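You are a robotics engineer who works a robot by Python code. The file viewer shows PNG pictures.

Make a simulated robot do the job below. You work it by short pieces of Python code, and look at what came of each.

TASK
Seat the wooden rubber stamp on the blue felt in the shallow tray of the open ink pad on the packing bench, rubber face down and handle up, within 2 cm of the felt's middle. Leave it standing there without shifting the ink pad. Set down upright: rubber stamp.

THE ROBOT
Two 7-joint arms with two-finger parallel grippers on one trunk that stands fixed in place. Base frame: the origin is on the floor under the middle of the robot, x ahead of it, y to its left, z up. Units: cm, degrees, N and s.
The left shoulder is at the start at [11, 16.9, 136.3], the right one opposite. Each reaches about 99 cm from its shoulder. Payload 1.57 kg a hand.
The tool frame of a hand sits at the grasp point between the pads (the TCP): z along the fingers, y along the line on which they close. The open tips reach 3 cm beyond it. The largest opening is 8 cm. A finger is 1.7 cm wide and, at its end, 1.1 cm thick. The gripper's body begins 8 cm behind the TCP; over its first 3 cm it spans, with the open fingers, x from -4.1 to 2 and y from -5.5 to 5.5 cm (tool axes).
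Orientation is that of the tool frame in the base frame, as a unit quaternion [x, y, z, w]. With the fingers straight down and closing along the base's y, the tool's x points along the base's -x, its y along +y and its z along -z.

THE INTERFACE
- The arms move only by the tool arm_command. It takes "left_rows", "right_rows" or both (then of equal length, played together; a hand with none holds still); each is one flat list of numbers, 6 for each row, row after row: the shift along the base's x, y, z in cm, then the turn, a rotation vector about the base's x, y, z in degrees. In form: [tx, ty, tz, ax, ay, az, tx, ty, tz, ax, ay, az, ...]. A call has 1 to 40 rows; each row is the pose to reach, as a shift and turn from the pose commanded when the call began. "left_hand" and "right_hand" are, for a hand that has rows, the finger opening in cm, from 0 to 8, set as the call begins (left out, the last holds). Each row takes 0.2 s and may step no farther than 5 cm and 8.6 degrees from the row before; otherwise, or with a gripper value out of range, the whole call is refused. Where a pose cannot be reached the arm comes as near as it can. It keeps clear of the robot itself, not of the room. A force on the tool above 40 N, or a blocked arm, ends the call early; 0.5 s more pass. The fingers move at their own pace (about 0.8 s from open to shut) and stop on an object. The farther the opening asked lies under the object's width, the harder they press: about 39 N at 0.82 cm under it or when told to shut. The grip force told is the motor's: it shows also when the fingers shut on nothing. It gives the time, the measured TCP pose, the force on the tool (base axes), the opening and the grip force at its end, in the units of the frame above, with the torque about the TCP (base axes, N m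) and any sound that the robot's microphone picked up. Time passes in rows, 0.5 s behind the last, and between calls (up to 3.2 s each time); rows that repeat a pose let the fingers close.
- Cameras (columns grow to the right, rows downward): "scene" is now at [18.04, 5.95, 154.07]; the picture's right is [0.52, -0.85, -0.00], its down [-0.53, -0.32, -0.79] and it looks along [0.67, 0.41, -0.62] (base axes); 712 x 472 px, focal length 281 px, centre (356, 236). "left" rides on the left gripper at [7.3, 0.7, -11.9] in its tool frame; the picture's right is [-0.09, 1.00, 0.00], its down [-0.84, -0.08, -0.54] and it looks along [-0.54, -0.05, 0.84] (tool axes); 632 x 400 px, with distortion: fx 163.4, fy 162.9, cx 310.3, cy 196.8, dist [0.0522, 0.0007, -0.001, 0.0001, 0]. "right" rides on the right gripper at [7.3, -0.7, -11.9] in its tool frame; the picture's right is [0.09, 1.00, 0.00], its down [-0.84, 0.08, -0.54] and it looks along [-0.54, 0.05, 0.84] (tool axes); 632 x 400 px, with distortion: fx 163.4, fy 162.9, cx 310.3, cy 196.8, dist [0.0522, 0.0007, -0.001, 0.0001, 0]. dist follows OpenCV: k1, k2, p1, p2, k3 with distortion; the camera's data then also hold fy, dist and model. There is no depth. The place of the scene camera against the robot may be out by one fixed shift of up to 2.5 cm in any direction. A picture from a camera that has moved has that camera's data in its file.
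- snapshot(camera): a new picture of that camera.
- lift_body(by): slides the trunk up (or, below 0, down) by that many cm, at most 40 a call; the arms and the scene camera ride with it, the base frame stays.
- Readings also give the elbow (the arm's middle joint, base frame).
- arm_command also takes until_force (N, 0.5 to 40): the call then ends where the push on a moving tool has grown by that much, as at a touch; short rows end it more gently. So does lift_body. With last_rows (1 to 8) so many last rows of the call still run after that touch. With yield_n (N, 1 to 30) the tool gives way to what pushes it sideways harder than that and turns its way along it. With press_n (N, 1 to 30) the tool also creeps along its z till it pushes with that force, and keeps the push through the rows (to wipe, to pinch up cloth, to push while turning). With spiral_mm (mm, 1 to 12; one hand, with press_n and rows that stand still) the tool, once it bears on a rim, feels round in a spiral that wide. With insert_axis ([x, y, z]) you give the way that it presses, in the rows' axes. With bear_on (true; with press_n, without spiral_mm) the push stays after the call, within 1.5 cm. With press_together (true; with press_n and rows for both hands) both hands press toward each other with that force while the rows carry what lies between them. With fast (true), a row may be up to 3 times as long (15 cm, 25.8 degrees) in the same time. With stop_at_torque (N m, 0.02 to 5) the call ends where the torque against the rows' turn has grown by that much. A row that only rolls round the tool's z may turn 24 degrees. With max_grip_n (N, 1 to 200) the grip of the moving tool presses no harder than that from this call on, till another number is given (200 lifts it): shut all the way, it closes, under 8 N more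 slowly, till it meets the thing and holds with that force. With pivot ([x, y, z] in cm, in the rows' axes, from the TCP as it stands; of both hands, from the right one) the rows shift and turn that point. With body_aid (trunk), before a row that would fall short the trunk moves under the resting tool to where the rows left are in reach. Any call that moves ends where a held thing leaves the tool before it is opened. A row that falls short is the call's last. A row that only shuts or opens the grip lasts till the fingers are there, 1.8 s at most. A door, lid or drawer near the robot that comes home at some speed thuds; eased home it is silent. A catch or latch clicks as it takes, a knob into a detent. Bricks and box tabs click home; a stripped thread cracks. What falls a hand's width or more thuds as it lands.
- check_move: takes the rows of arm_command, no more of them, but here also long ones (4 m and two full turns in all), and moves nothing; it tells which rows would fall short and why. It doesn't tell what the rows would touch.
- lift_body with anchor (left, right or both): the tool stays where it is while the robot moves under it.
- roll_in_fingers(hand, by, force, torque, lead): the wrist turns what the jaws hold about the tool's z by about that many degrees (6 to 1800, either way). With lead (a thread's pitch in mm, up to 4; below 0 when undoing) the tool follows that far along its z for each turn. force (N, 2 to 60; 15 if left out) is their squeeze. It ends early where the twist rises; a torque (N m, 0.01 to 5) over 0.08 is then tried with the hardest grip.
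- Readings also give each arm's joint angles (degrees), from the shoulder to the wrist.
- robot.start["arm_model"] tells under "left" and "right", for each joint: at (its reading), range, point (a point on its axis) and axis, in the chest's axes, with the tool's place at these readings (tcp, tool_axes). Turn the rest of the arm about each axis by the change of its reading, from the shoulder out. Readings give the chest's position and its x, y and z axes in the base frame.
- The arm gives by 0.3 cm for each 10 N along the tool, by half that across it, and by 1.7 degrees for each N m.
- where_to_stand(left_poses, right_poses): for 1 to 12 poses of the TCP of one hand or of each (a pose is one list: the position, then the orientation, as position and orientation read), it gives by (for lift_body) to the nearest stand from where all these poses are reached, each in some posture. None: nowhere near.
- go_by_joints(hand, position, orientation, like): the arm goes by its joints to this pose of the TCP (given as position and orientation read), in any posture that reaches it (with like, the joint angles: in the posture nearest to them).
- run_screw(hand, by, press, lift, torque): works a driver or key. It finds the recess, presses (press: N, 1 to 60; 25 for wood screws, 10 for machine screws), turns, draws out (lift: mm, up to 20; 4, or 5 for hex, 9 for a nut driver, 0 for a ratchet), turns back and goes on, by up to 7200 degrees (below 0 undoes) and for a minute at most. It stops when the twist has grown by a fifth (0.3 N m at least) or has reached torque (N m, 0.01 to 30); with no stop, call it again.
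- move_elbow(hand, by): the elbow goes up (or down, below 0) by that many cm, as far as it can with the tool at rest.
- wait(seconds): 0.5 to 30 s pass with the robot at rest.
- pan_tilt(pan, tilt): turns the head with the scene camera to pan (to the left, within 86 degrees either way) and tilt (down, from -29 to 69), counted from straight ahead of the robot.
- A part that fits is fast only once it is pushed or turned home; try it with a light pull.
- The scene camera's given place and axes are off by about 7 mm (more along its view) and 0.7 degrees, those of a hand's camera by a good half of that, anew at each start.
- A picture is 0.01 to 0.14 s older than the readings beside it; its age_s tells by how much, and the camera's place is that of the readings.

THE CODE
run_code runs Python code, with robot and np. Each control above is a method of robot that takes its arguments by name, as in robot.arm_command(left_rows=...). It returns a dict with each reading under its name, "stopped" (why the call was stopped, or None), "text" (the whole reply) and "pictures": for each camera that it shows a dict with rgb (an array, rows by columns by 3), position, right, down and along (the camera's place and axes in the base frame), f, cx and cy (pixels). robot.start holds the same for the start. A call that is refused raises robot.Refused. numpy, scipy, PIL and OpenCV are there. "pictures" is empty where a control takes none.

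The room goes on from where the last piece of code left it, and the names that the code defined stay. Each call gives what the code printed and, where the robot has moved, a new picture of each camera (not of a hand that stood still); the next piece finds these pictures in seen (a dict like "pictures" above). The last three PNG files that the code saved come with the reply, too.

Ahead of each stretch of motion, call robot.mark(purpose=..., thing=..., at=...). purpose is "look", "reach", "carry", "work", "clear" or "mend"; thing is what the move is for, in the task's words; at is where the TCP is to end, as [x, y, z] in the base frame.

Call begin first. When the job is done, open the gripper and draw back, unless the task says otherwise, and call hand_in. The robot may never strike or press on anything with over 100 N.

Request:
begin()

```text
The code runs in /workdir/runs/start0.
time: 0.0
left_position: [50.99, 53.88, 110.67]
left_orientation: [0.0, 1.0, 0.001, -0.001]
left_force: [-0.8, 0.0, -0.1]
left_torque: [-0.01, -0.01, 0.01]
left_grip_width: 8.01
left_gripper_force: 0.1
left_joint angles: [90.3, 37.1, -29.2, 4.7, 20.8, -39.5, -23.5]
left_elbow: [32.9, 46.2, 132.67]
right_position: [65.19, -35.89, 107.57]
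right_orientation: [-0.001, 1.0, 0.0, -0.001]
right_force: [0.2, 0.0, 0.5]
right_torque: [-0.03, -0.01, 0.0]
right_grip_width: 8.02
right_gripper_force: 0.0
right_joint angles: [56.6, 35.4, -23.8, 3.5, 13.0, -38.1, -4.6]
right_elbow: [45.43, -34.32, 130.52]
trunk travel left (down, up): [-67.6, 21.4]
chest position: [0.4, 0.08, 127.73]
chest axes: [[1.0, 0.0, -0.0028], [0.0, 1.0, -0.0004], [0.0028, 0.0004, 1.0]]
head pan, tilt: [31.5, 37.8]
at 0 s; pictures: scene, right, left
```

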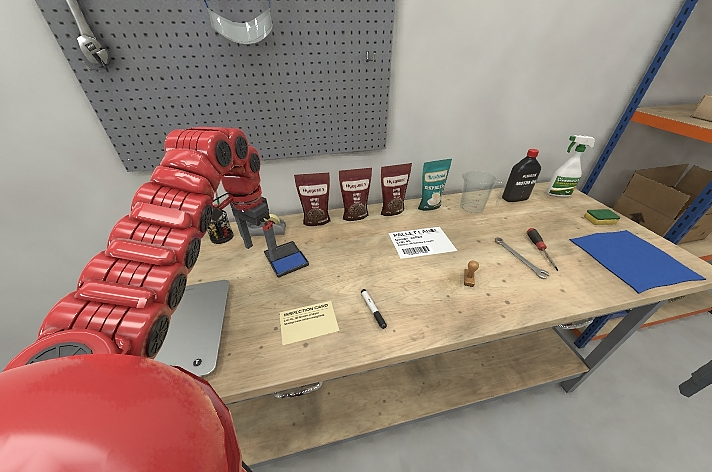

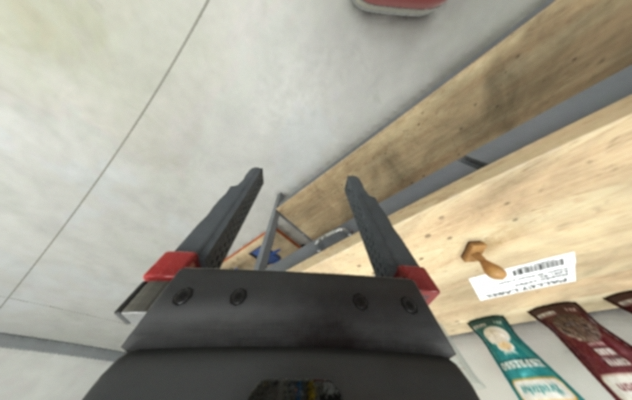

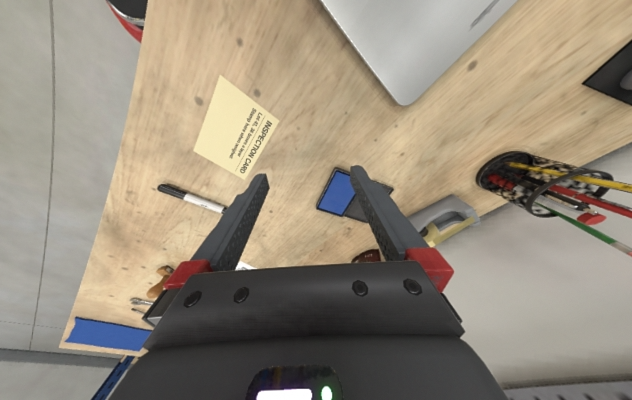

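```python
from PIL import Image
import cv2
S=robot.start
print(S.keys())
for k,p in S['pictures'].items():
    print(k,{a:(b if a!='rgb' else b.shape) for a,b in p.items()})
print(S['arm_model'])
def crop(p,box,s,name):
    im=Image.fromarray(p['rgb'].astype(np.uint8)).crop(box)
    im=im.resize((im.width*s,im.height*s),Image.BICUBIC); im.save(name)
P0=S['pictures']
crop(P0['scene'],(440,240,500,300),14,'a.png')
crop(P0['scene'],(250,220,330,290),12,'b.png')
crop(P0['left'],(300,150,410,240),9,'c.png')
```

```text
dict_keys(['stopped', 'text', 'time', 'left_position', 'left_orientation', 'left_force', 'left_torque', 'left_grip_width', 'left_gripper_force', 'left_joint angles', 'left_elbow', 'right_position', 'right_orientation', 'right_force', 'right_torque', 'right_grip_width', 'right_gripper_force', 'right_joint angles', 'right_elbow', 'trunk travel left (down, up)', 'chest position', 'chest axes', 'head pan, tilt', 'pictures', 'arm_model'])
scene {'position': array([ 18.04,   5.95, 154.07]), 'right': array([ 0.5224, -0.8527, -0.0011]), 'down': array([-0.5252, -0.3207, -0.7882]), 'along': array([ 0.6718,  0.4123, -0.6154]), 'f': 280.7, 'cx': 356.0, 'cy': 236.0, 'age_s': 0.026, 'rgb': (472, 712, 3)}
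right {'position': array([ 57.96, -36.63, 119.52]), 'right': array([-9.110e-02,  9.959e-01, -2.000e-04]), 'down': array([0.8382, 0.0768, 0.5399]), 'along': array([ 0.5377,  0.0491, -0.8418]), 'f': 163.4, 'cx': 310.3, 'cy': 196.8, 'fy': 162.9, 'dist': array([ 0.0522,  0.0007, -0.001 ,  0.0001,  0.    ]), 'model': 'radial', 'age_s': 0.025, 'rgb': (400, 632, 3)}
left {'position': array([ 43.65,  54.64, 122.46]), 'right': array([9.110e-02, 9.959e-01, 7.000e-04]), 'down': array([ 0.8371, -0.077 ,  0.5416]), 'along': array([ 0.5394, -0.0487, -0.8406]), 'f': 163.4, 'cx': 310.3, 'cy': 196.8, 'fy': 162.9, 'dist': array([ 0.0522,  0.0007, -0.001 ,  0.0001,  0.    ]), 'model': 'radial', 'age_s': 0.033, 'rgb': (400, 632, 3)}
{'left': {'at': [90.34, 37.14, -29.21, 4.67, 20.82, -39.51, -23.45], 'range': [[-141.0, 141.0], [-24.0, 37.0], [-36.0, 36.0], [-17.0, 37.0], [-164.0, 164.0], [-39.0, 39.0], [-172.0, 172.0]], 'point': [[10.62, 16.88, 8.59], [10.61, 25.9, -6.05], [13.34, 35.96, -2.1], [32.66, 46.15, 4.91], [37.29, 48.16, 7.68], [50.24, 53.78, 4.81], [50.27, 53.78, -1.19]], 'axis': [[-0.0028, -0.0004, 1.0], [2.9999, 0.0179, 0.0084], [-0.0009, -0.7309, 1.8617], [2.1173, -3.1593, -1.2393], [-0.8037, -0.3497, -0.4815], [1.1944, -2.752, 0.0052], [-0.0046, -0.0001, 1.0]], 'slides': [False, False, False, False, False, False, False], 'tcp': [50.34, 53.78, -16.69], 'tool_axes': [[-1.0, -0.0001, -0.0046], [-0.0001, 1.0, 0.0001], [0.0046, 0.0001, -1.0]]}, 'right': {'at': [56.59, 35.37, -23.8, 3.51, 13.04, -38.14, -4.65], 'range': [[-141.0, 141.0], [-24.0, 37.0], [-36.0, 36.0], [-17.0, 37.0], [-164.0, 164.0], [-39.0, 39.0], [-172.0, 172.0]], 'point': [[10.62, -17.0, 8.58], [15.49, -24.31, -6.5], [23.25, -31.88, -3.42], [45.18, -34.46, 2.94], [50.39, -34.89, 5.34], [64.48, -36.04, 1.76], [64.5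, -36.03, -4.24]], 'axis': [[0.0028, 0.0004, -1.0], [-2.5043, -1.6518, -0.0078], [0.3112, -0.4627, -1.9207], [-0.692, -3.8542, 0.8164], [0.9059, -0.0743, 0.417], [-0.244, -2.9901, -0.0029], [0.004, 0.0006, -1.0]], 'slides': [False, False, False, False, False, False, False], 'tcp': [64.56, -36.02, -19.74], 'tool_axes': [[-1.0, 0.0003, -0.004], [0.0003, 1.0, 0.0006], [0.004, 0.0006, -1.0]]}}
at 0 s; pictures: a.png, b.png, c.png
```

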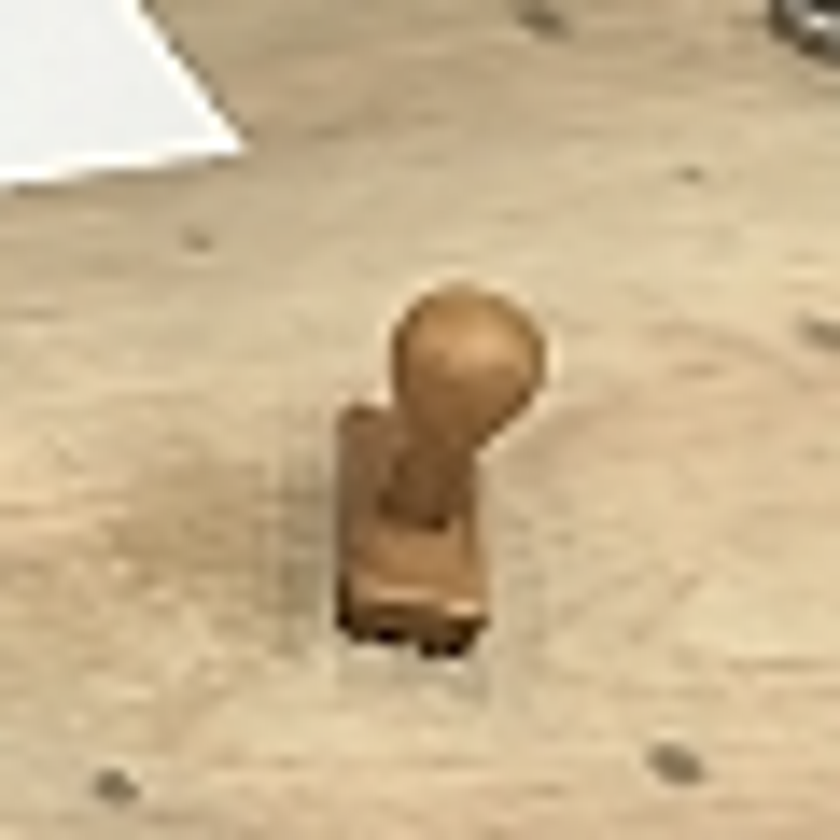

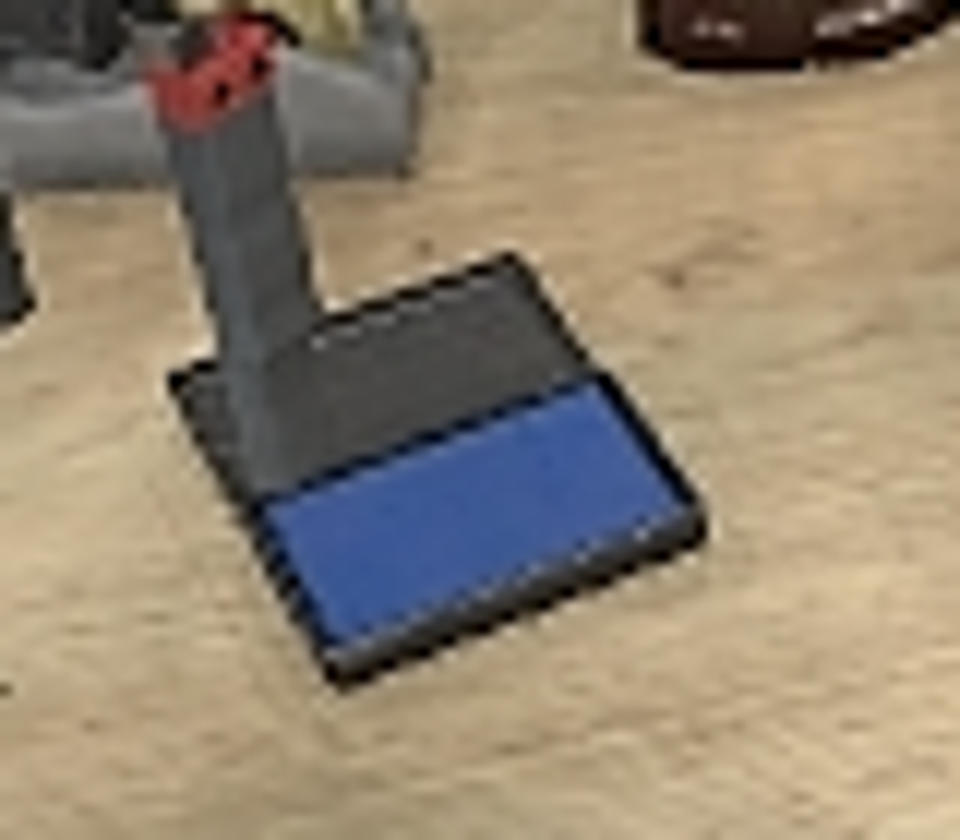

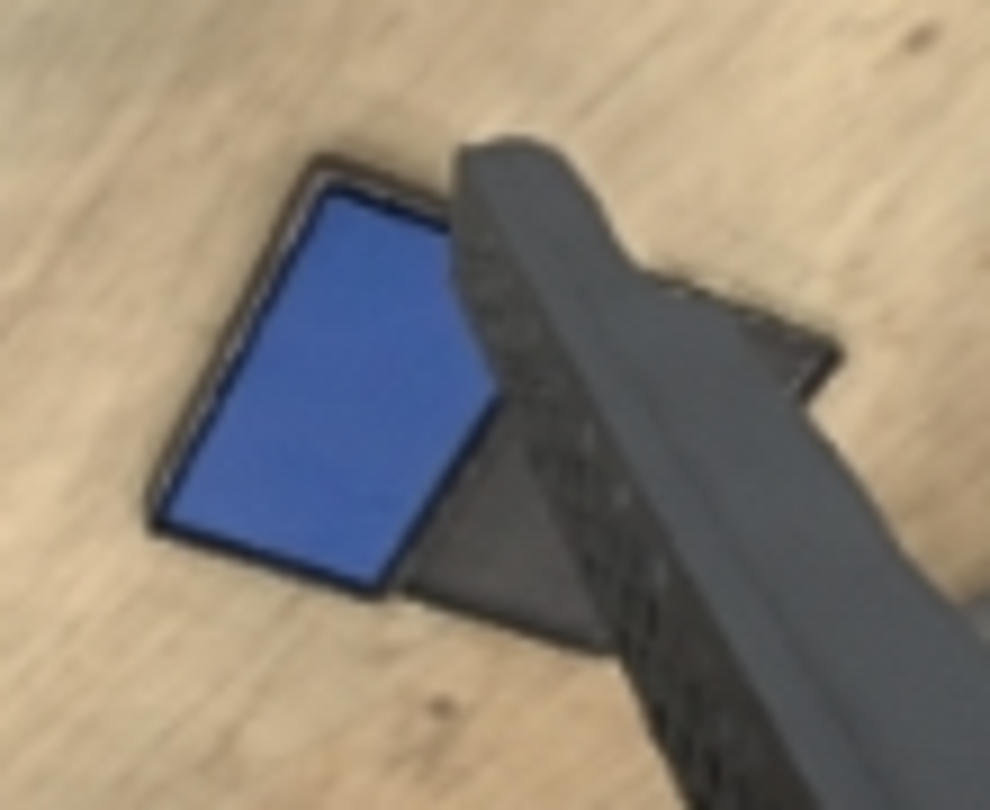

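```python
def ray(p,u,v):
    if 'dist' in p:
        K=np.array([[p['f'],0,p['cx']],[0,p['fy'],p['cy']],[0,0,1]])
        x,y=cv2.undistortPointsIter(np.array([[[u,v]]],float),K,np.array(p['dist']),None,None,(3,100,1e-9))[0,0]
    else:
        x,y=(u-p['cx'])/p['f'],(v-p['cy'])/p['f']
    d=p['along']+x*p['right']+y*p['down']
    return np.array(p['position'],float),d/np.linalg.norm(d)
def tri(rs):
    A=np.zeros((3,3));b=np.zeros(3)
    for o,d in rs:
        M=np.eye(3)-np.outer(d,d);A+=M;b+=M@o
    X=np.linalg.solve(A,b)
    return X,[round(float(np.linalg.norm(np.cross(X-o,d))),2) for o,d in rs]
def onz(p,u,v,z):
    o,d=ray(p,u,v);return o+d*(z-o[2])/d[2]
def proj(p,X):
    q=np.array(X,float)-p['position']
    x,y=q@p['right']/(q@p['along']),q@p['down']/(q@p['along'])
    if 'dist' in p:
        k1,k2,p1,p2,k3=p['dist'];r=x*x+y*y;s=1+k1*r+k2*r*r+k3*r**3
        x,y=x*s+2*p1*x*y+p2*(r+2*x*x),y*s+p1*(r+2*y*y)+2*p2*x*y
        return np.array([p['cx']+p['f']*x,p['cy']+p['fy']*y])
    return np.array([p['cx']+p['f']*x,p['cy']+p['f']*y])
np.set_printoptions(precision=2,suppress=True)
sc,L,R=P0['scene'],P0['left'],P0['right']
def C(box,s,x,y): return box[0]+x/s-0.5,box[1]+y/s-0.5
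b1=(250,220);b2=(300,150)
for n,a,b in [('felt near-left',(335,655),(330,188)),('felt near right',(690,508),(165,520)),('felt far right',(592,380),(373,588)),('lid far left',(168,375),(842,352))]:
    print(n,tri([ray(sc,*C(b1,12,*a)),ray(L,*C(b2,9,*b))]))
crop(R,(450,225,530,295),12,'a.png')
crop(L,(180,60,300,190),7,'b.png')
crop(sc,(270,280,400,350),7,'c.png')
```

```text
felt near-left (array([57.58, 58.7 , 91.38]), [0.08, 0.08])
felt near right (array([66.54, 54.34, 91.5 ]), [0.06, 0.06])
felt far right (array([68.85, 59.67, 92.  ]), [0.1, 0.1])
lid far left (array([63.57, 71.21, 90.73]), [0.02, 0.02])
at 0 s; pictures: a.png, b.png, c.png
```

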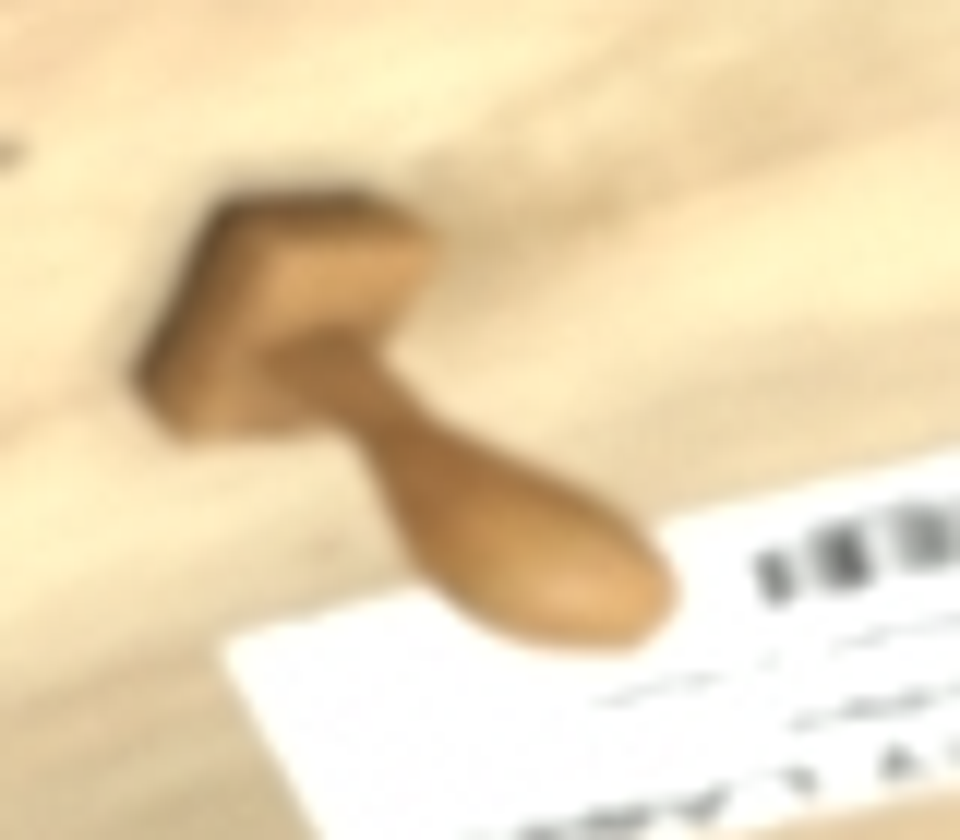

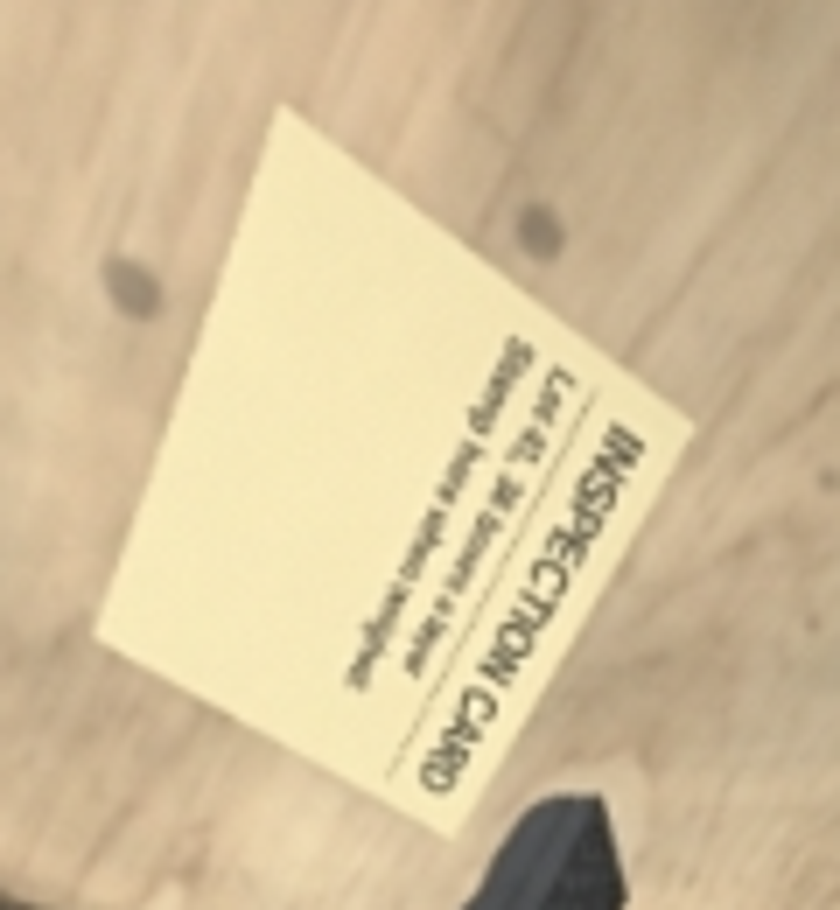

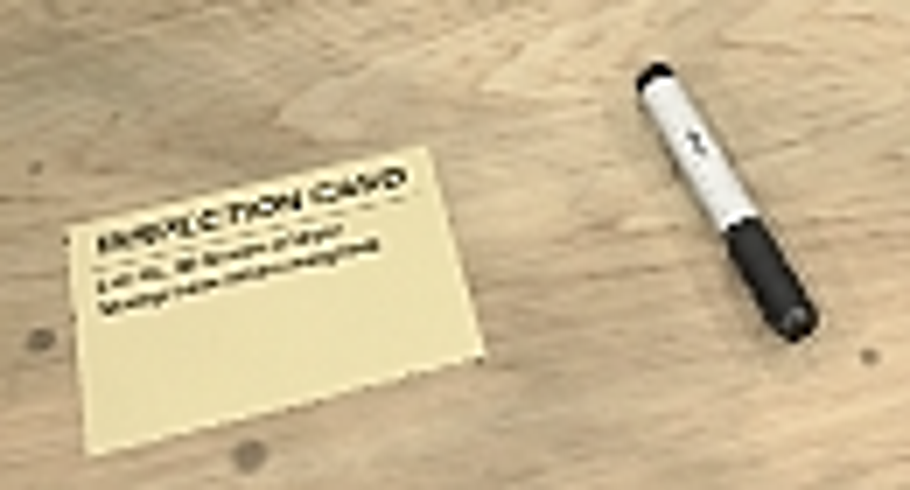

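```python
b1=(270,280);b2=(180,60)
for n,a,b in [('TL',(68,228),(696,428)),('TR',(428,146),(453,840)),('BR',(485,353),(92,635)),('BL',(86,457),(281,102)),('knot',(40,340),(540,231)),('knot2',(249,456),(132,288))]:
    print(n,tri([ray(sc,*C(b1,7,*a)),ray(L,*C(b2,7,*b))]))
b1=(440,240);b2=(450,225)
for n,a,b in [('knob',(468,360),(570,565)),('near right top',(487,605),(275,235)),('near left top',(352,590),(440,238)),('near right bottom',(478,652),(220,205)),('label',(245,150),(222,645))]:
    print(n,tri([ray(sc,*C(b1,14,*a)),ray(R,*C(b2,12,*b))]))
crop(L,(130,250,200,320),12,'a.png')
crop(sc,(380,215,470,270),10,'b.png')
crop(R,(460,240,590,310),8,'c.png')
```

```text
TL (array([47.64, 48.74, 90.6 ]), [0.01, 0.01])
TR (array([58.28, 39.08, 90.65]), [0.06, 0.06])
BR (array([51.39, 31.62, 90.91]), [0.02, 0.02])
BL (array([40.74, 41.22, 90.82]), [0.02, 0.02])
knot (array([43.36, 46.03, 90.7 ]), [0.01, 0.01])
knot2 (array([43.77, 36.41, 90.77]), [0.02, 0.02])
knob (array([88.82,  7.94, 95.47]), [0.45, 0.45])
near right top (array([86.73,  5.92, 90.34]), [0.04, 0.04])
near left top (array([86.  ,  8.55, 90.39]), [0.31, 0.31])
near right bottom (array([86.8 ,  5.77, 89.2 ]), [0.28, 0.28])
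label (array([101.66,  14.84,  88.89]), [0.5, 0.5])
at 0 s; pictures: a.png, b.png, c.png
```

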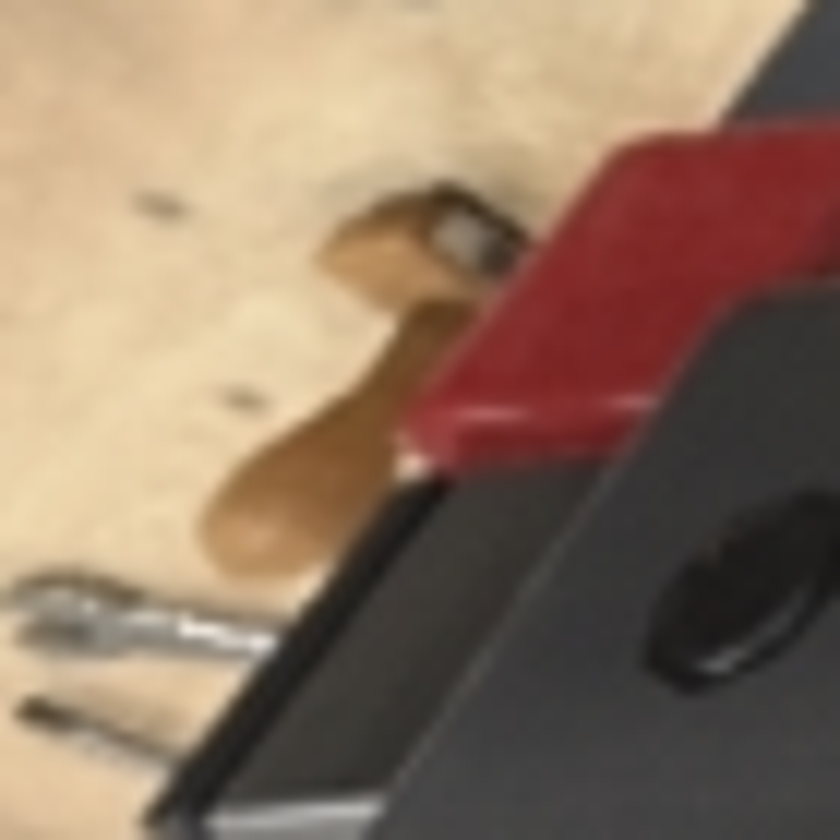

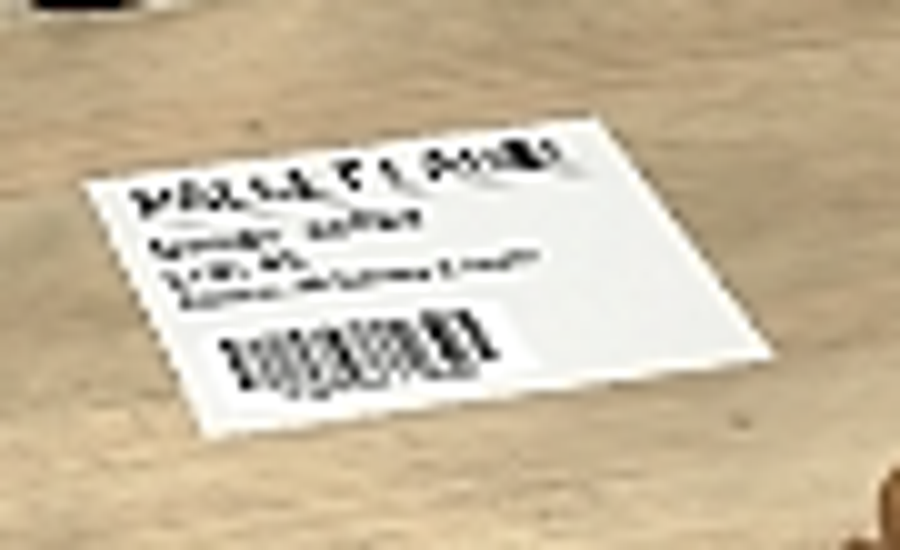

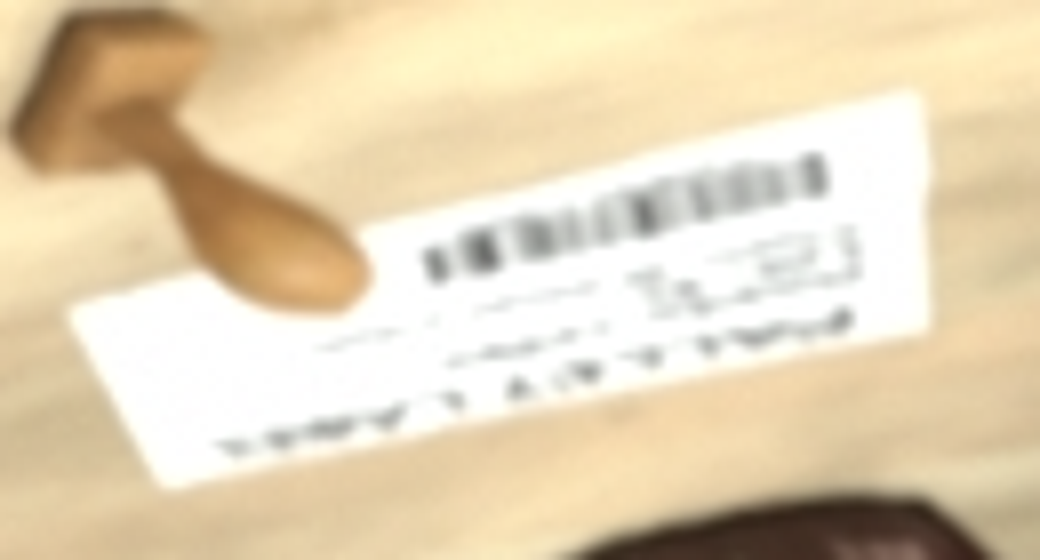

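```python
from scipy.spatial.transform import Rotation as Ro
b1=(440,240);b2=(450,225);b3=(130,250)
print('knob LR',tri([ray(L,*C(b3,12,285,500)),ray(R,*C(b2,12,570,565))]))
print('knob all',tri([ray(L,*C(b3,12,285,500)),ray(R,*C(b2,12,570,565)),ray(sc,*C(b1,14,468,360))]))
print('corner LR',tri([ray(L,*C(b3,12,318,258)),ray(R,*C(b2,12,275,235))]))
for a in [(487,605),(352,590),(340,412)]: print('sc',onz(sc,*C(b1,14,*a),92))
for a in [(275,235),(440,238),(185,440)]: print('R',onz(R,*C(b2,12,*a),91.5))
for n,a,b in [('TL',(82,183),(930,330)),('TR',(597,118),(165,490)),('BR',(775,355),(68,312)),('BL',(205,437),(918,90))]:
    print(n,tri([ray(sc,*C((380,215),10,*a)),ray(R,*C((460,240),8,*b))]), onz(R,*C((460,240),8,*b),90.5),onz(sc,*C((380,215),10,*a),90.5))
Q0=Ro.from_quat([0,1,0,0])
def quat(yaw,pitch=0): return (Ro.from_euler('z',yaw,degrees=True)*Ro.from_euler('y',pitch,degrees=True)*Q0).as_quat().tolist()
poses=[[87.5,8,106]+quat(25),[87.5,8,96]+quat(25),[63,59,106]+quat(-26),[63,59,97]+quat(-26)]
print(robot.where_to_stand(left_poses=poses)['text'])
p0=np.array(S['left_position'])
rows=[]
for p,y in [([70,28,110],12),([85,8,108],25),([87.5,8,96],25),([87.5,8,106],25),([75,35,106],0),([63,59,106],-26),([63,59,97],-26),([63,59,110],-26)]:
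    rows+=list(np.array(p)-p0)+[0,0,y]
print(robot.check_move(left_rows=[float(x) for x in rows])['text'])
```

```text
knob LR (array([88.03,  6.54, 96.35]), [0.23, 0.23])
knob all (array([87.87,  7.25, 96.2 ]), [0.49, 0.66, 0.78])
corner LR (array([85.8 ,  4.5 , 91.34]), [0.0, 0.0])
sc [84.89  5.92 92.  ]
sc [83.83  8.46 92.  ]
sc [89.09 10.09 92.  ]
R [85.64  4.27 91.5 ]
R [85.35  7.18 91.5 ]
R [91.84  6.2  91.5 ]
TL (array([97.61, 40.32, 89.2 ]), [0.5, 0.5]) [96.71 37.94 90.5 ] [95.26 39.45 90.5 ]
TR (array([112.47,  24.86,  89.06]), [0.64, 0.64]) [111.14  22.87  90.5 ] [109.3   24.38  90.5 ]
BR (array([101.74,  14.87,  88.92]), [0.5, 0.5]) [100.31  12.8   90.5 ] [98.93 14.63 90.5 ]
BL (array([86.78, 30.32, 89.11]), [0.35, 0.35]) [85.92 27.82 90.5 ] [84.82 29.7  90.5 ]
by: None
left hand would fall short: row 2, 3, 4, 5, 6, 7, 8 (row 2: joint 2, 6 at its end (1 is at the shoulder); short by 22.7 cm and 12.0 degrees; no clear posture reaches the last pose from here; it does with the tool turned by [13.0, -7.0, 0.0] degrees about the base axes; with body_aid the robot looks for a place from which the rows are in reach)
at 0 s; pictures: scene
```

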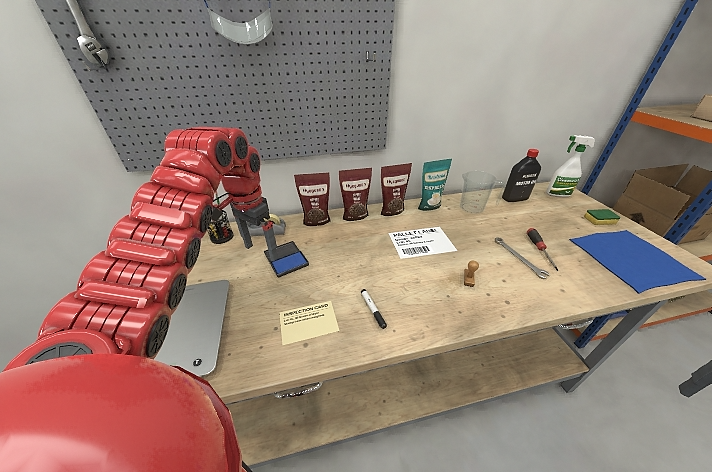

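```python
from scipy.optimize import least_squares
AM=S['arm_model']
chest0=np.array(S['chest position']);CA=np.array(S['chest axes']).T
def fk(q,side='left',dz=0,full=False):
    m=AM[side];Rm=np.eye(3);t=np.zeros(3);pts=[]
    for i in range(7):
        a=np.array(m['axis'][i]);p=np.array(m['point'][i])
        pts.append(Rm@p+t)
        r=Ro.from_rotvec(a*np.radians(q[i]-m['at'][i])).as_matrix()
        t=Rm@(p-r@p)+t;Rm=Rm@r
    X=Rm@np.array(m['tcp'])+t;A=Rm@np.array(m['tool_axes']).T
    c=chest0+[0,0,dz]
    if full: return [CA@p+c for p in pts]+[CA@X+c]
    return CA@X+c,CA@A
print(fk(S['left_joint angles']))
def ik(pos,qt,side='left',dz=0,q0=None,n=6,seed=0):
    m=AM[side];lo,hi=np.array(m['range']).T
    Rt=Ro.from_quat(qt).as_matrix()
    def f(q):
        X,A=fk(q,side,dz)
        return np.r_[X-pos,Ro.from_matrix(A@Rt.T).as_rotvec()*30]
    rng=np.random.default_rng(seed);best=None
    for k in range(n):
        s=np.clip(q0 if (q0 is not None and k==0) else (m['at'] if k<2 and (q0 is not None or k==0) else rng.uniform(lo,hi)*0.7),lo+.01,hi-.01)
        r=least_squares(f,s,bounds=(lo,hi),max_nfev=60)
        if best is None or r.cost<best.cost: best=r
        if best.cost<1e-3:break
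    return best.x,np.sqrt(2*best.cost)
import time
t=time.time()
for pitch in [-30,-45,-60,-75]:
    for nm,pos,ys in [('stamp',[88,7,96],[-50,-7,20,35,50]),('felt',[63.5,59.3,97],[-30,-15,0,39,80])]:
        out=[]
        for y in ys:
            r=robot.where_to_stand(left_poses=[pos+quat(y,pitch)])
            out.append((y,r.get('by')))
        print(pitch,nm,out)
print(time.time()-t, Ro.from_quat(quat(0,-45)).as_matrix())
```

```text
(array([ 50.76,  53.84, 110.86]), array([[-1.,  0.,  0.],
       [ 0.,  1., -0.],
       [-0., -0., -1.]]))
-30 stamp [(-50, None), (-7, None), (20, None), (35, None), (50, None)]
-30 felt [(-30, None), (-15, -10.0), (0, -10.0), (39, 0.0), (80, -10.0)]
-45 stamp [(-50, None), (-7, -20.0), (20, None), (35, None), (50, None)]
-45 felt [(-30, None), (-15, -10.0), (0, 0.0), (39, 0.0), (80, 0.0)]
-60 stamp [(-50, None), (-7, -10.0), (20, -30.0), (35, None), (50, None)]
-60 felt [(-30, None), (-15, -10.0), (0, 0.0), (39, 0.0), (80, 0.0)]
-75 stamp [(-50, -20.0), (-7, -10.0), (20, -20.0), (35, -20.0), (50, None)]
-75 felt [(-30, None), (-15, -20.0), (0, -10.0), (39, 0.0), (80, -10.0)]
5.274061679840088 [[-0.71  0.    0.71]
 [ 0.    1.    0.  ]
 [-0.71  0.   -0.71]]
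at 0 s; pictures: scene
```

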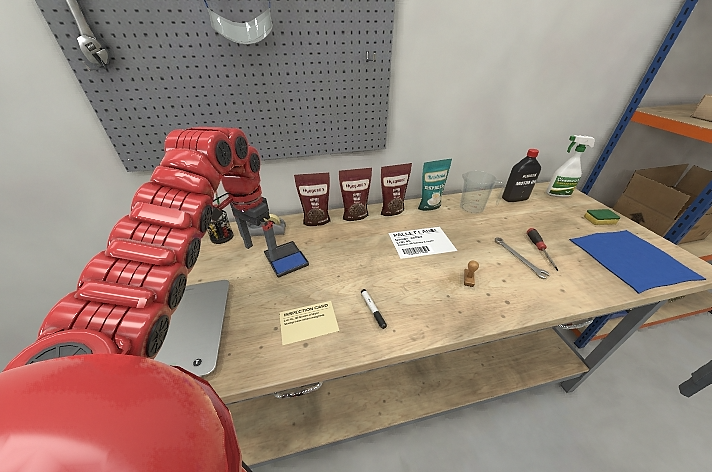

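```python
def quat(yaw,pitch=0,roll=0): return (Ro.from_euler('z',yaw,degrees=True)*Ro.from_euler('y',pitch,degrees=True)*Q0*Ro.from_euler('z',roll,degrees=True)).as_quat().tolist()
t=time.time()
def best(pos,qt,side='left'):
    r=robot.where_to_stand(**{side+'_poses':[list(pos)+qt]})
    return r.get('by')
for pitch in [-55,-65,-75,-85]:
    for nm,pos,ys in [('stamp',[88,7,96],[-60,-50,-40,15,20,25,30,35,40]),('felt',[63.5,59.3,97],[-25,-20,-15,-10,80,90,100,110])]:
        print(pitch,nm,[(y,best(pos,quat(y,pitch,180))) for y in ys])
print(time.time()-t)
```

```text
-55 stamp [(-60, None), (-50, None), (-40, -20.0), (15, -20.0), (20, -20.0), (25, -20.0), (30, None), (35, None), (40, None)]
-55 felt [(-25, -20.0), (-20, -20.0), (-15, -10.0), (-10, -10.0), (80, 0.0), (90, -10.0), (100, -20.0), (110, None)]
-65 stamp [(-60, None), (-50, None), (-40, -30.0), (15, -20.0), (20, -20.0), (25, -30.0), (30, -20.0), (35, None), (40, None)]
-65 felt [(-25, -20.0), (-20, -20.0), (-15, -10.0), (-10, -10.0), (80, 0.0), (90, -10.0), (100, -20.0), (110, None)]
-75 stamp [(-60, None), (-50, -20.0), (-40, -30.0), (15, -20.0), (20, -20.0), (25, -30.0), (30, -30.0), (35, -20.0), (40, None)]
-75 felt [(-25, -30.0), (-20, -20.0), (-15, -20.0), (-10, -10.0), (80, -10.0), (90, -10.0), (100, -20.0), (110, None)]
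-85 stamp [(-60, None), (-50, -30.0), (-40, -30.0), (15, -20.0), (20, -20.0), (25, -30.0), (30, -30.0), (35, -30.0), (40, None)]
-85 felt [(-25, -30.0), (-20, -20.0), (-15, -20.0), (-10, -10.0), (80, -10.0), (90, -20.0), (100, -30.0), (110, None)]
8.85673189163208
at 0 s; pictures: scene
```

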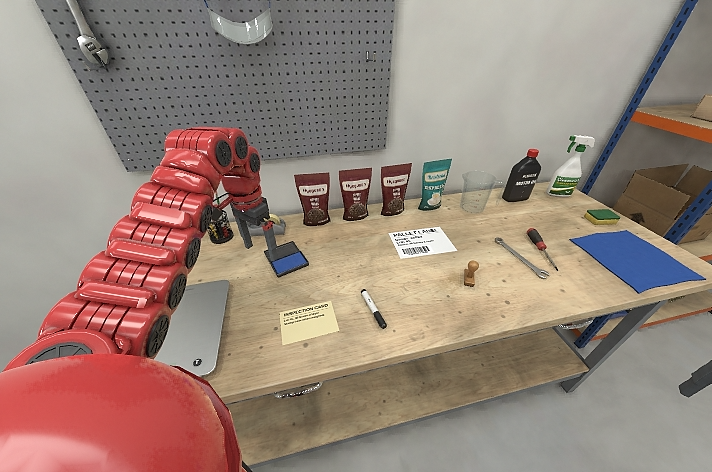

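```python
for nm,px,z in [('edge1',(225,404),90.5),('edge2',(450,345),90.5),('edge3',(708,283),90.5),('pencup',(221,238),90.5),('tape',(275,235),90.5),('laptop c1',(228,281),91.5),('laptop c2',(213,374),91.5),('bag1',(317,225),90.5),('bag2',(356,219),90.5),('marker',(373,308),91),('wrench',(500,240),90.5),('wrench',(545,276),90.5)]:
    print(nm,onz(sc,*px,z))
for pitch in [-55,-65]:
  for roll in [0,180]:
    for nm,pos,y in [('A1',[88,7,96],22),('A2',[63.5,59.3,97],-21),('B1',[88,7,96],-40),('B2',[63.5,59.3,97],97)]:
        q,e=ik(np.array(pos),quat(y,pitch,roll),dz=-20,n=4)
        pts=fk(q,dz=-20,full=True)
        print(pitch,roll,nm,np.round(q),round(e,2),'j2',pts[1].round(),'j3',pts[2].round(),'el',pts[3].round(),'wr',pts[5].round())
```

```text
edge1 [24.69 42.12 90.5 ]
edge2 [62.37  6.1  90.5 ]
edge3 [123.23 -54.39  90.5 ]
pencup [60.74 89.97 90.5 ]
tape [72.33 74.42 90.5 ]
laptop c1 [47.53 69.23 91.5 ]
laptop c2 [27.25 48.96 91.5 ]
bag1 [85.47 65.06 90.5 ]
bag2 [96.83 54.3  90.5 ]
marker [61.91 27.42 91.  ]
wrench [112.53   2.94  90.5 ]
wrench [100.83 -12.16  90.5 ]
-55 0 A1 [ -8.  31.  -7.   7. -35. -26.  37.] 1.41 j2 [ 20.  16. 102.] j3 [ 30.  12. 102.] el [ 51.   3. 106.] wr [ 70.   1. 108.]
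-55 0 A2 [  62.   32.  -10.   -4. -123.   21.   97.] 0.0 j2 [ 15.  25. 102.] j3 [ 23.  33. 103.] el [ 39.  48. 107.] wr [ 47.  66. 109.]
-55 0 B1 [ 10.  31.  -1.   7.  38. -26. -41.] 2.0 j2 [ 20.  18. 102.] j3 [ 31.  18. 102.] el [ 53.  21. 105.] wr [ 72.  18. 108.]
-55 0 B2 [  38.   29.   -3.    1.  128.   23. -106.] 0.0 j2 [ 18.  22. 102.] j3 [ 28.  27. 101.] el [ 48.  39. 103.] wr [ 66.  42. 109.]
-55 180 A1 [ -6.  28.  -1.   0. 143.  13.  47.] 2.1 j2 [ 20.  16. 102.] j3 [ 30.  12. 101.] el [ 53.   9. 102.] wr [ 70.   1. 108.]
-55 180 A2 [  59.   31.   -7.   -2. -125.   22.  -80.] 0.0 j2 [ 16.  25. 102.] j3 [ 24.  32. 102.] el [ 40.  48. 106.] wr [ 47.  66. 109.]
-55 180 B1 [ 10.  31.  -1.   7.  38. -26. 139.] 2.0 j2 [ 20.  18. 102.] j3 [ 31.  18. 102.] el [ 53.  21. 105.] wr [ 72.  18. 108.]
-55 180 B2 [  23.   30.   -2.    8.  -55.  -34. -124.] 0.0 j2 [ 19.  21. 102.] j3 [ 30.  22. 102.] el [ 52.  29. 104.] wr [ 66.  42. 109.]
-65 0 A1 [ -9.  30.  -8.   7. -46. -23.  45.] 0.09 j2 [ 20.  15. 102.] j3 [ 30.  11. 101.] el [ 51.   1. 104.] wr [ 70.  -0. 105.]
-65 0 A2 [ 51.  30.  11.   5.  67. -34. -75.] 0.0 j2 [ 17.  24. 102.] j3 [ 26.  31. 102.] el [ 32.  52. 104.] wr [ 45.  66. 106.]
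-65 0 B1 [ 11.  29.   0.   7.  49. -23. -49.] 0.77 j2 [ 20.  19. 102.] j3 [ 31.  18. 101.] el [ 53.  23. 104.] wr [ 72.  19. 105.]
-65 0 B2 [ 46.  32.  -9.  -5. 113.  22. -85.] 0.0 j2 [ 17.  23. 102.] j3 [ 27.  29. 102.] el [ 47.  40. 107.] wr [ 66.  40. 106.]
-65 180 A1 [  -9.   30.   -8.    7.  -46.  -23. -135.] 0.09 j2 [ 20.  15. 102.] j3 [ 30.  11. 101.] el [ 51.   1. 104.] wr [ 70.  -0. 105.]
-65 180 A2 [  53.   29.   -2.    1. -116.   24.  -82.] 0.0 j2 [ 17.  24. 102.] j3 [ 25.  31. 101.] el [ 40.  48. 102.] wr [ 45.  66. 106.]
-65 180 B1 [ 11.  29.   0.   7.  49. -23. 131.] 0.76 j2 [ 20.  19. 102.] j3 [ 31.  18. 101.] el [ 53.  23. 104.] wr [ 72.  19. 105.]
-65 180 B2 [  14.   29.    3.    7.  -62.  -30. -118.] 0.0 j2 [ 20.  19. 102.] j3 [ 31.  19. 101.] el [ 53.  27. 103.] wr [ 66.  40. 106.]
at 0 s; pictures: none, as the robot has not moved
```

```python
t=time.time()
def ok(pos,y,pitch,dz):
    p=[pos[0],pos[1],pos[2]+dz]
    return robot.where_to_stand(left_poses=[p+quat(y,pitch)]).get('by')==0
for pitch in [-50,-55,-60]:
    for dz in [10,14,18,22]:
        a=[y for y in [5,10,15,20,25] if ok([88.5,7,96],y,pitch,dz)]
        b=[y for y in [-15,-20,-25,-30] if ok([63.5,59.3,97],y,pitch,dz)]
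        print(pitch,dz,a,b)
print(time.time()-t)
crop(sc,(180,150,300,270),8,'a.png')
crop(sc,(660,350,712,410),10,'b.png')
```

```text
-50 10 [20] [-15, -25]
-50 14 [20] [-15, -20, -25]
-50 18 [5, 10, 15, 20] [-15, -20, -25]
-50 22 [5, 10, 15] [-15, -20]
-55 10 [] [-15]
-55 14 [25] [-15, -20, -25]
-55 18 [5, 20, 25] [-15, -20, -25]
-55 22 [5, 10, 15, 20] [-15, -20, -25]
-60 10 [] [-15]
-60 14 [5] [-15, -20]
-60 18 [5, 10, 25] [-15, -20, -25]
-60 22 [5, 10, 15, 20, 25] [-15, -20, -25]
13.967395782470703
at 0 s; pictures: scene, a.png, b.png
```

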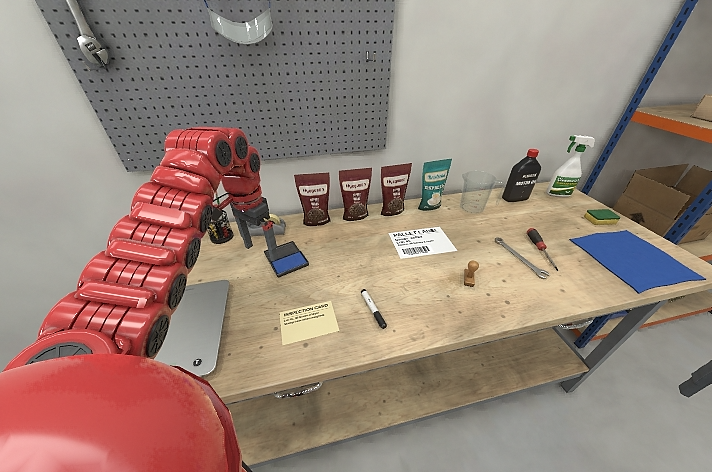

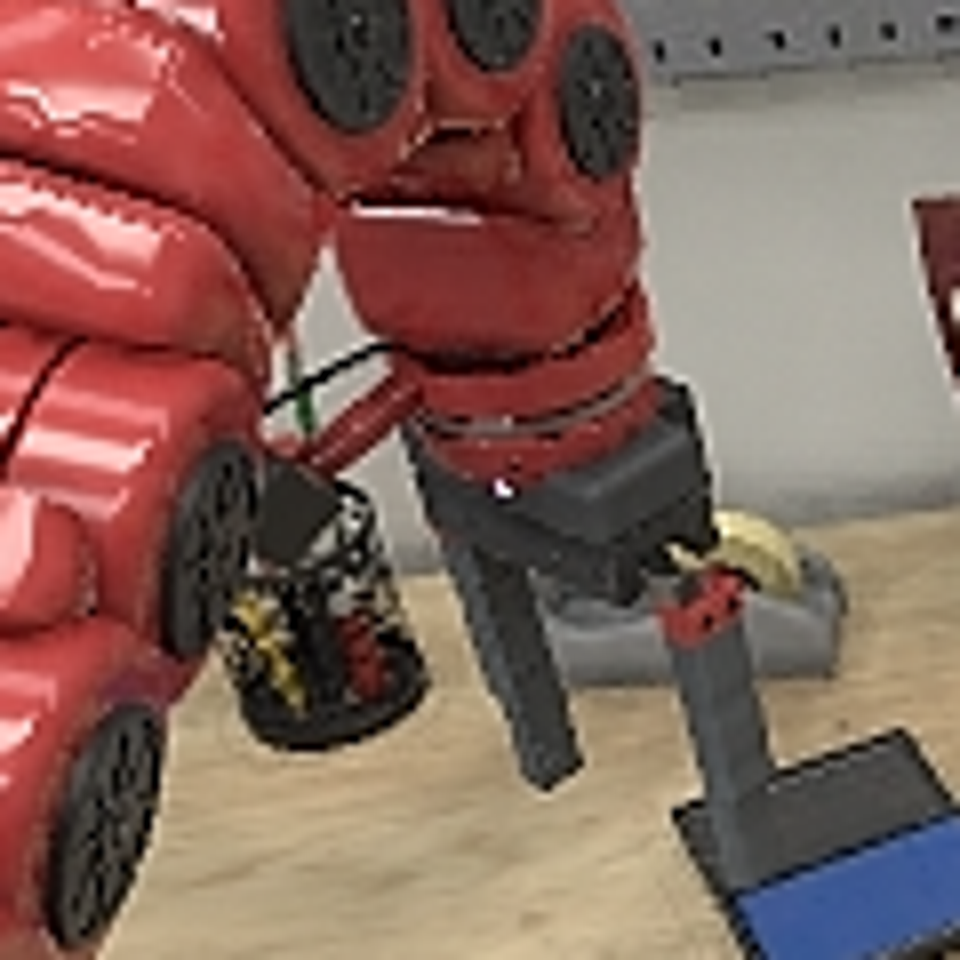

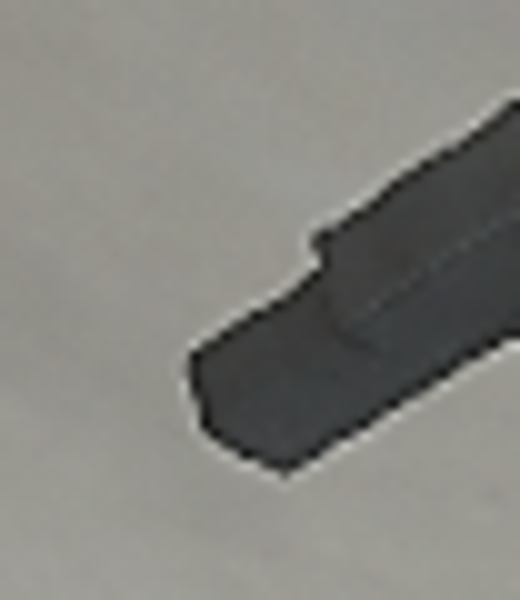

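```python
cur_p=np.array(S['left_position'],float);cur_R=Ro.from_quat(S['left_orientation'])
def rows_for(poses,p0=None,R0=None):
    p0=cur_p if p0 is None else p0;R0=cur_R if R0 is None else R0
    out=[]
    for p,Rr in poses:
        out+=list(np.array(p,float)-p0)+list((Rr*R0.inv()).as_rotvec(degrees=True))
    return [float(x) for x in out]
def RR(y,p): return Ro.from_quat(quat(y,p))
for pitch in [-45,-50,-55]:
  for dz in [12,15,18]:
    o=np.array([0,0,dz])
    W=[([64,42,116],RR(8,pitch*.5)),([76,22,103]+o,RR(15,pitch)),([81,5,103]+o,RR(17,pitch)),([85,6,99]+o,RR(17,pitch)),([88.5,7,96]+o,RR(17,pitch)),([88,7,102]+o,RR(17,pitch)),([82,25,104]+o,RR(5,pitch)),([73,45,104]+o,RR(-10,pitch)),([63.5,59.3,102]+o,RR(-24,pitch)),([63.5,59.3,97]+o,RR(-24,pitch)),([58,61.8,103]+o,RR(-24,pitch))]
    print(pitch,dz,robot.check_move(left_rows=rows_for(W))['text'][:330])
```

```text
-45 12 left hand would fall short: row 2, 3 (row 2: joint 3, 6 at its end (1 is at the shoulder); short by 20.0 cm and 21.0 degrees; another posture of the arm reaches the last pose; with body_aid the robot looks for a place from which the rows are in reach)
-45 15 left hand would fall short: row 2, 5, 6, 9 (row 2: joint 3, 6 at its end (1 is at the shoulder); short by 18.7 cm and 19.0 degrees; another posture of the arm reaches the last pose; with body_aid the robot looks for a place from which the rows are in reach)
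-45 18 left hand would fall short: row 2, 5, 6, 9, 11 (row 2: joint 3, 6 at its end (1 is at the shoulder); short by 17.9 cm and 18.0 degrees; the last pose is in reach with the trunk moved by 5.0 cm; with body_aid the robot looks for a place from which the rows are in reach)
-50 12 left hand would fall short: row 2, 3, 4 (row 2: joint 3, 6 at its end (1 is at the shoulder); short by 23.1 cm and 26.0 degrees; another posture of the arm reaches the last pose; with body_aid the robot looks for a place from which the rows are in reach)
-50 15 left hand would fall short: row 2, 3, 4 (row 2: joint 3, 6 at its end (1 is at the shoulder); short by 22.4 cm and 25.0 degrees; another posture of the arm reaches the last pose; with body_aid the robot looks for a place from which the rows are in reach)
-50 18 left hand would fall short: row 2, 3, 4, 9 (row 2: joint 3, 6 at its end (1 is at the shoulder); short by 23.5 cm and 26.0 degrees; another posture of the arm reaches the last pose; with body_aid the robot looks for a place from which the rows are in reach)
-55 12 left hand would fall short: row 1, 2, 3, 4, 5, 6, 7 (row 1: joint 3, 6 at its end (1 is at the shoulder); short by 4.5 cm and 7.0 degrees; another posture of the arm reaches the last pose; with body_aid the robot looks for a place from which the rows are in reach)
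-55 15 left hand would fall short: row 1, 2, 3, 4, 5, 6, 7 (row 1: joint 3, 6 at its end (1 is at the shoulder); short by 4.5 cm and 7.0 degrees; another posture of the arm reaches the last pose; with body_aid the robot looks for a place from which the rows are in reach)
-55 18 left hand would fall short: row 1, 2, 3, 4, 5, 6 (row 1: joint 3, 6 at its end (1 is at the shoulder); short by 4.5 cm and 7.0 degrees; another posture of the arm reaches the last pose; with body_aid the robot looks for a place from which the rows are in reach)
at 0 s; pictures: scene
```

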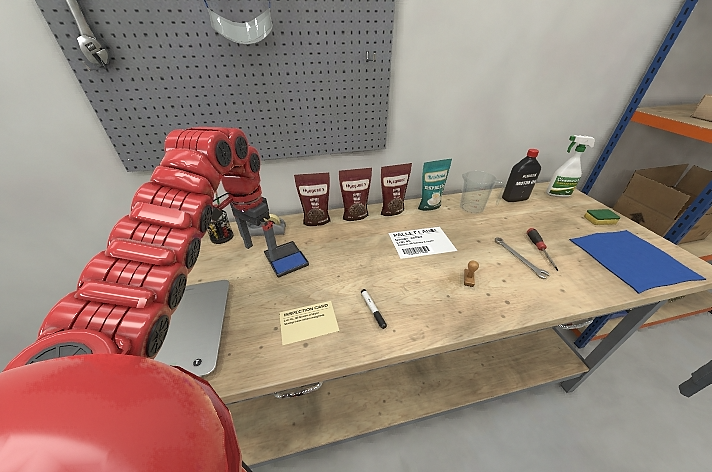

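```python
NS=[1,3,2,4,1,3,1];SL=5.75
def rot(a,ang):
    a=a/np.linalg.norm(a);K=np.array([[0,-a[2],a[1]],[a[2],0,-a[0]],[-a[1],a[0],0]])
    return np.eye(3)+np.sin(ang)*K+(1-np.cos(ang))*K@K
def build(side):
    m=AM[side];pt=np.array(m['point']);ax=np.array(m['axis']);at=m['at']
    # direction of the link leaving each multi joint
    un=lambda v:v/np.linalg.norm(v)
    d=np.array([0,0,-1.]);piv=[]
    for i in range(7):
        a=un(ax[i])
        if NS[i]==1:
            piv.append((i,pt[i],a))
            if i==4: d=a*np.sign(a@d)
            continue
        dirs=[rot(a,np.radians(at[i]*k))@d for k in range(1,NS[i]+1)]
        ps=[pt[i]]
        for k in range(NS[i]-2,-1,-1): ps.insert(0,ps[0]-SL*dirs[k])
        piv+=[(i,p,a) for p in ps];d=dirs[-1]
    return piv
PIV={s:build(s) for s in ['left','right']}
pp=np.array([p for _,p,_ in PIV['left']]);print(pp,np.linalg.norm(np.diff(pp,axis=0),axis=1))
def fk(q,side='left',dz=0,full=False):
    m=AM[side];Rm=np.eye(3);t=np.zeros(3);pts=[]
    for i,p,a in PIV[side]:
        pts.append(Rm@p+t)
        r=rot(a,np.radians(q[i]-m['at'][i]))
        t=Rm@(p-r@p)+t;Rm=Rm@r
    X=Rm@np.array(m['tcp'])+t;A=Rm@np.array(m['tool_axes']).T
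    c=chest0+[0,0,dz]
    if full: return np.array([CA@p+c for p in pts]+[CA@X+c])
    return CA@X+c,CA@A
print('mirror test',fk(AM['right']['at'])[0],S['right_position'])
qr=np.array(AM['right']['at'])
for sg in [(1,1,1,1,1,1,1),(1,1,1,1,-1,1,-1)]: print(fk(qr*sg))
for pitch in [-35,-45,-55]:
  for dz in [-8,-14]:
    for nm,pos,y in [('A1',[88.5,7,96],17),('A2',[63.5,59.3,97],-26)]:
        q,e=ik(np.array(pos),quat(y,pitch,0),dz=dz,n=5)
        pts=fk(q,dz=dz,full=True)
        print(pitch,dz,nm,np.round(q),round(e,2),'minz',pts[:-2,2].min().round(1))
```

```text
[[10.62 16.88  8.59]
 [10.68 16.89  0.09]
 [10.65 20.37 -4.49]
 [10.61 25.9  -6.05]
 [10.58 31.26 -3.94]
 [13.34 35.96 -2.1 ]
 [18.28 38.77 -0.99]
 [23.13 41.43  0.56]
 [27.94 43.9   2.53]
 [32.66 46.15  4.91]
 [37.29 48.16  7.68]
 [41.68 50.08 10.3 ]
 [46.86 52.32  9.23]
 [50.24 53.78  4.81]
 [50.27 53.78 -1.19]] [8.5  5.75 5.75 5.76 5.75 5.79 5.75 5.75 5.75 5.76 5.46 5.75 5.75 6.  ]
mirror test [ 64.9   35.99 107.82] [65.19, -35.89, 107.57]
(array([ 64.9 ,  35.99, 107.82]), array([[-1., -0.,  0.],
       [-0.,  1., -0.],
       [-0., -0., -1.]]))
(array([ 62.67,  48.48, 110.47]), array([[-0.94, -0.33, -0.07],
       [-0.33,  0.86,  0.4 ],
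       [-0.07,  0.4 , -0.92]]))
-35 -8 A1 [-12.  32.  -1.  -0. -18. -21.  34.] 2.65 minz 112.5
-35 -8 A2 [ 51.  33.   2.  -0.  34. -30. -77.] 0.54 minz 112.6
-35 -14 A1 [-12.  34.  -1.  -0. -18. -23.  32.] 2.88 minz 107.0
-35 -14 A2 [ 51.  35.   2.  -0.  34. -32. -74.] 0.92 minz 107.1
-45 -8 A1 [-14.  32.  -1.  -1. -27. -18.  41.] 0.36 minz 111.1
-45 -8 A2 [ 54.  32.   2.  -0.  44. -30. -82.] 0.02 minz 112.2
-45 -14 A1 [-14.  34.  -1.  -1. -25. -20.  38.] 0.42 minz 106.8
-45 -14 A2 [ 54.  34.   2.  -0.  44. -31. -78.] 0.19 minz 106.9
-55 -8 A1 [  8.  32. -17.  -3. -44. -16.  64.] 0.0 minz 108.3
-55 -8 A2 [ 64.  30.  -3.   1.  55. -29. -84.] 0.0 minz 109.3
-55 -14 A1 [   9.   31.  -18.    2.  142.   21. -130.] 0.0 minz 106.1
-55 -14 A2 [ 64.  31.  -3.   2.  55. -31. -77.] 0.0 minz 106.3
at 0 s; pictures: none, as the robot has not moved
```

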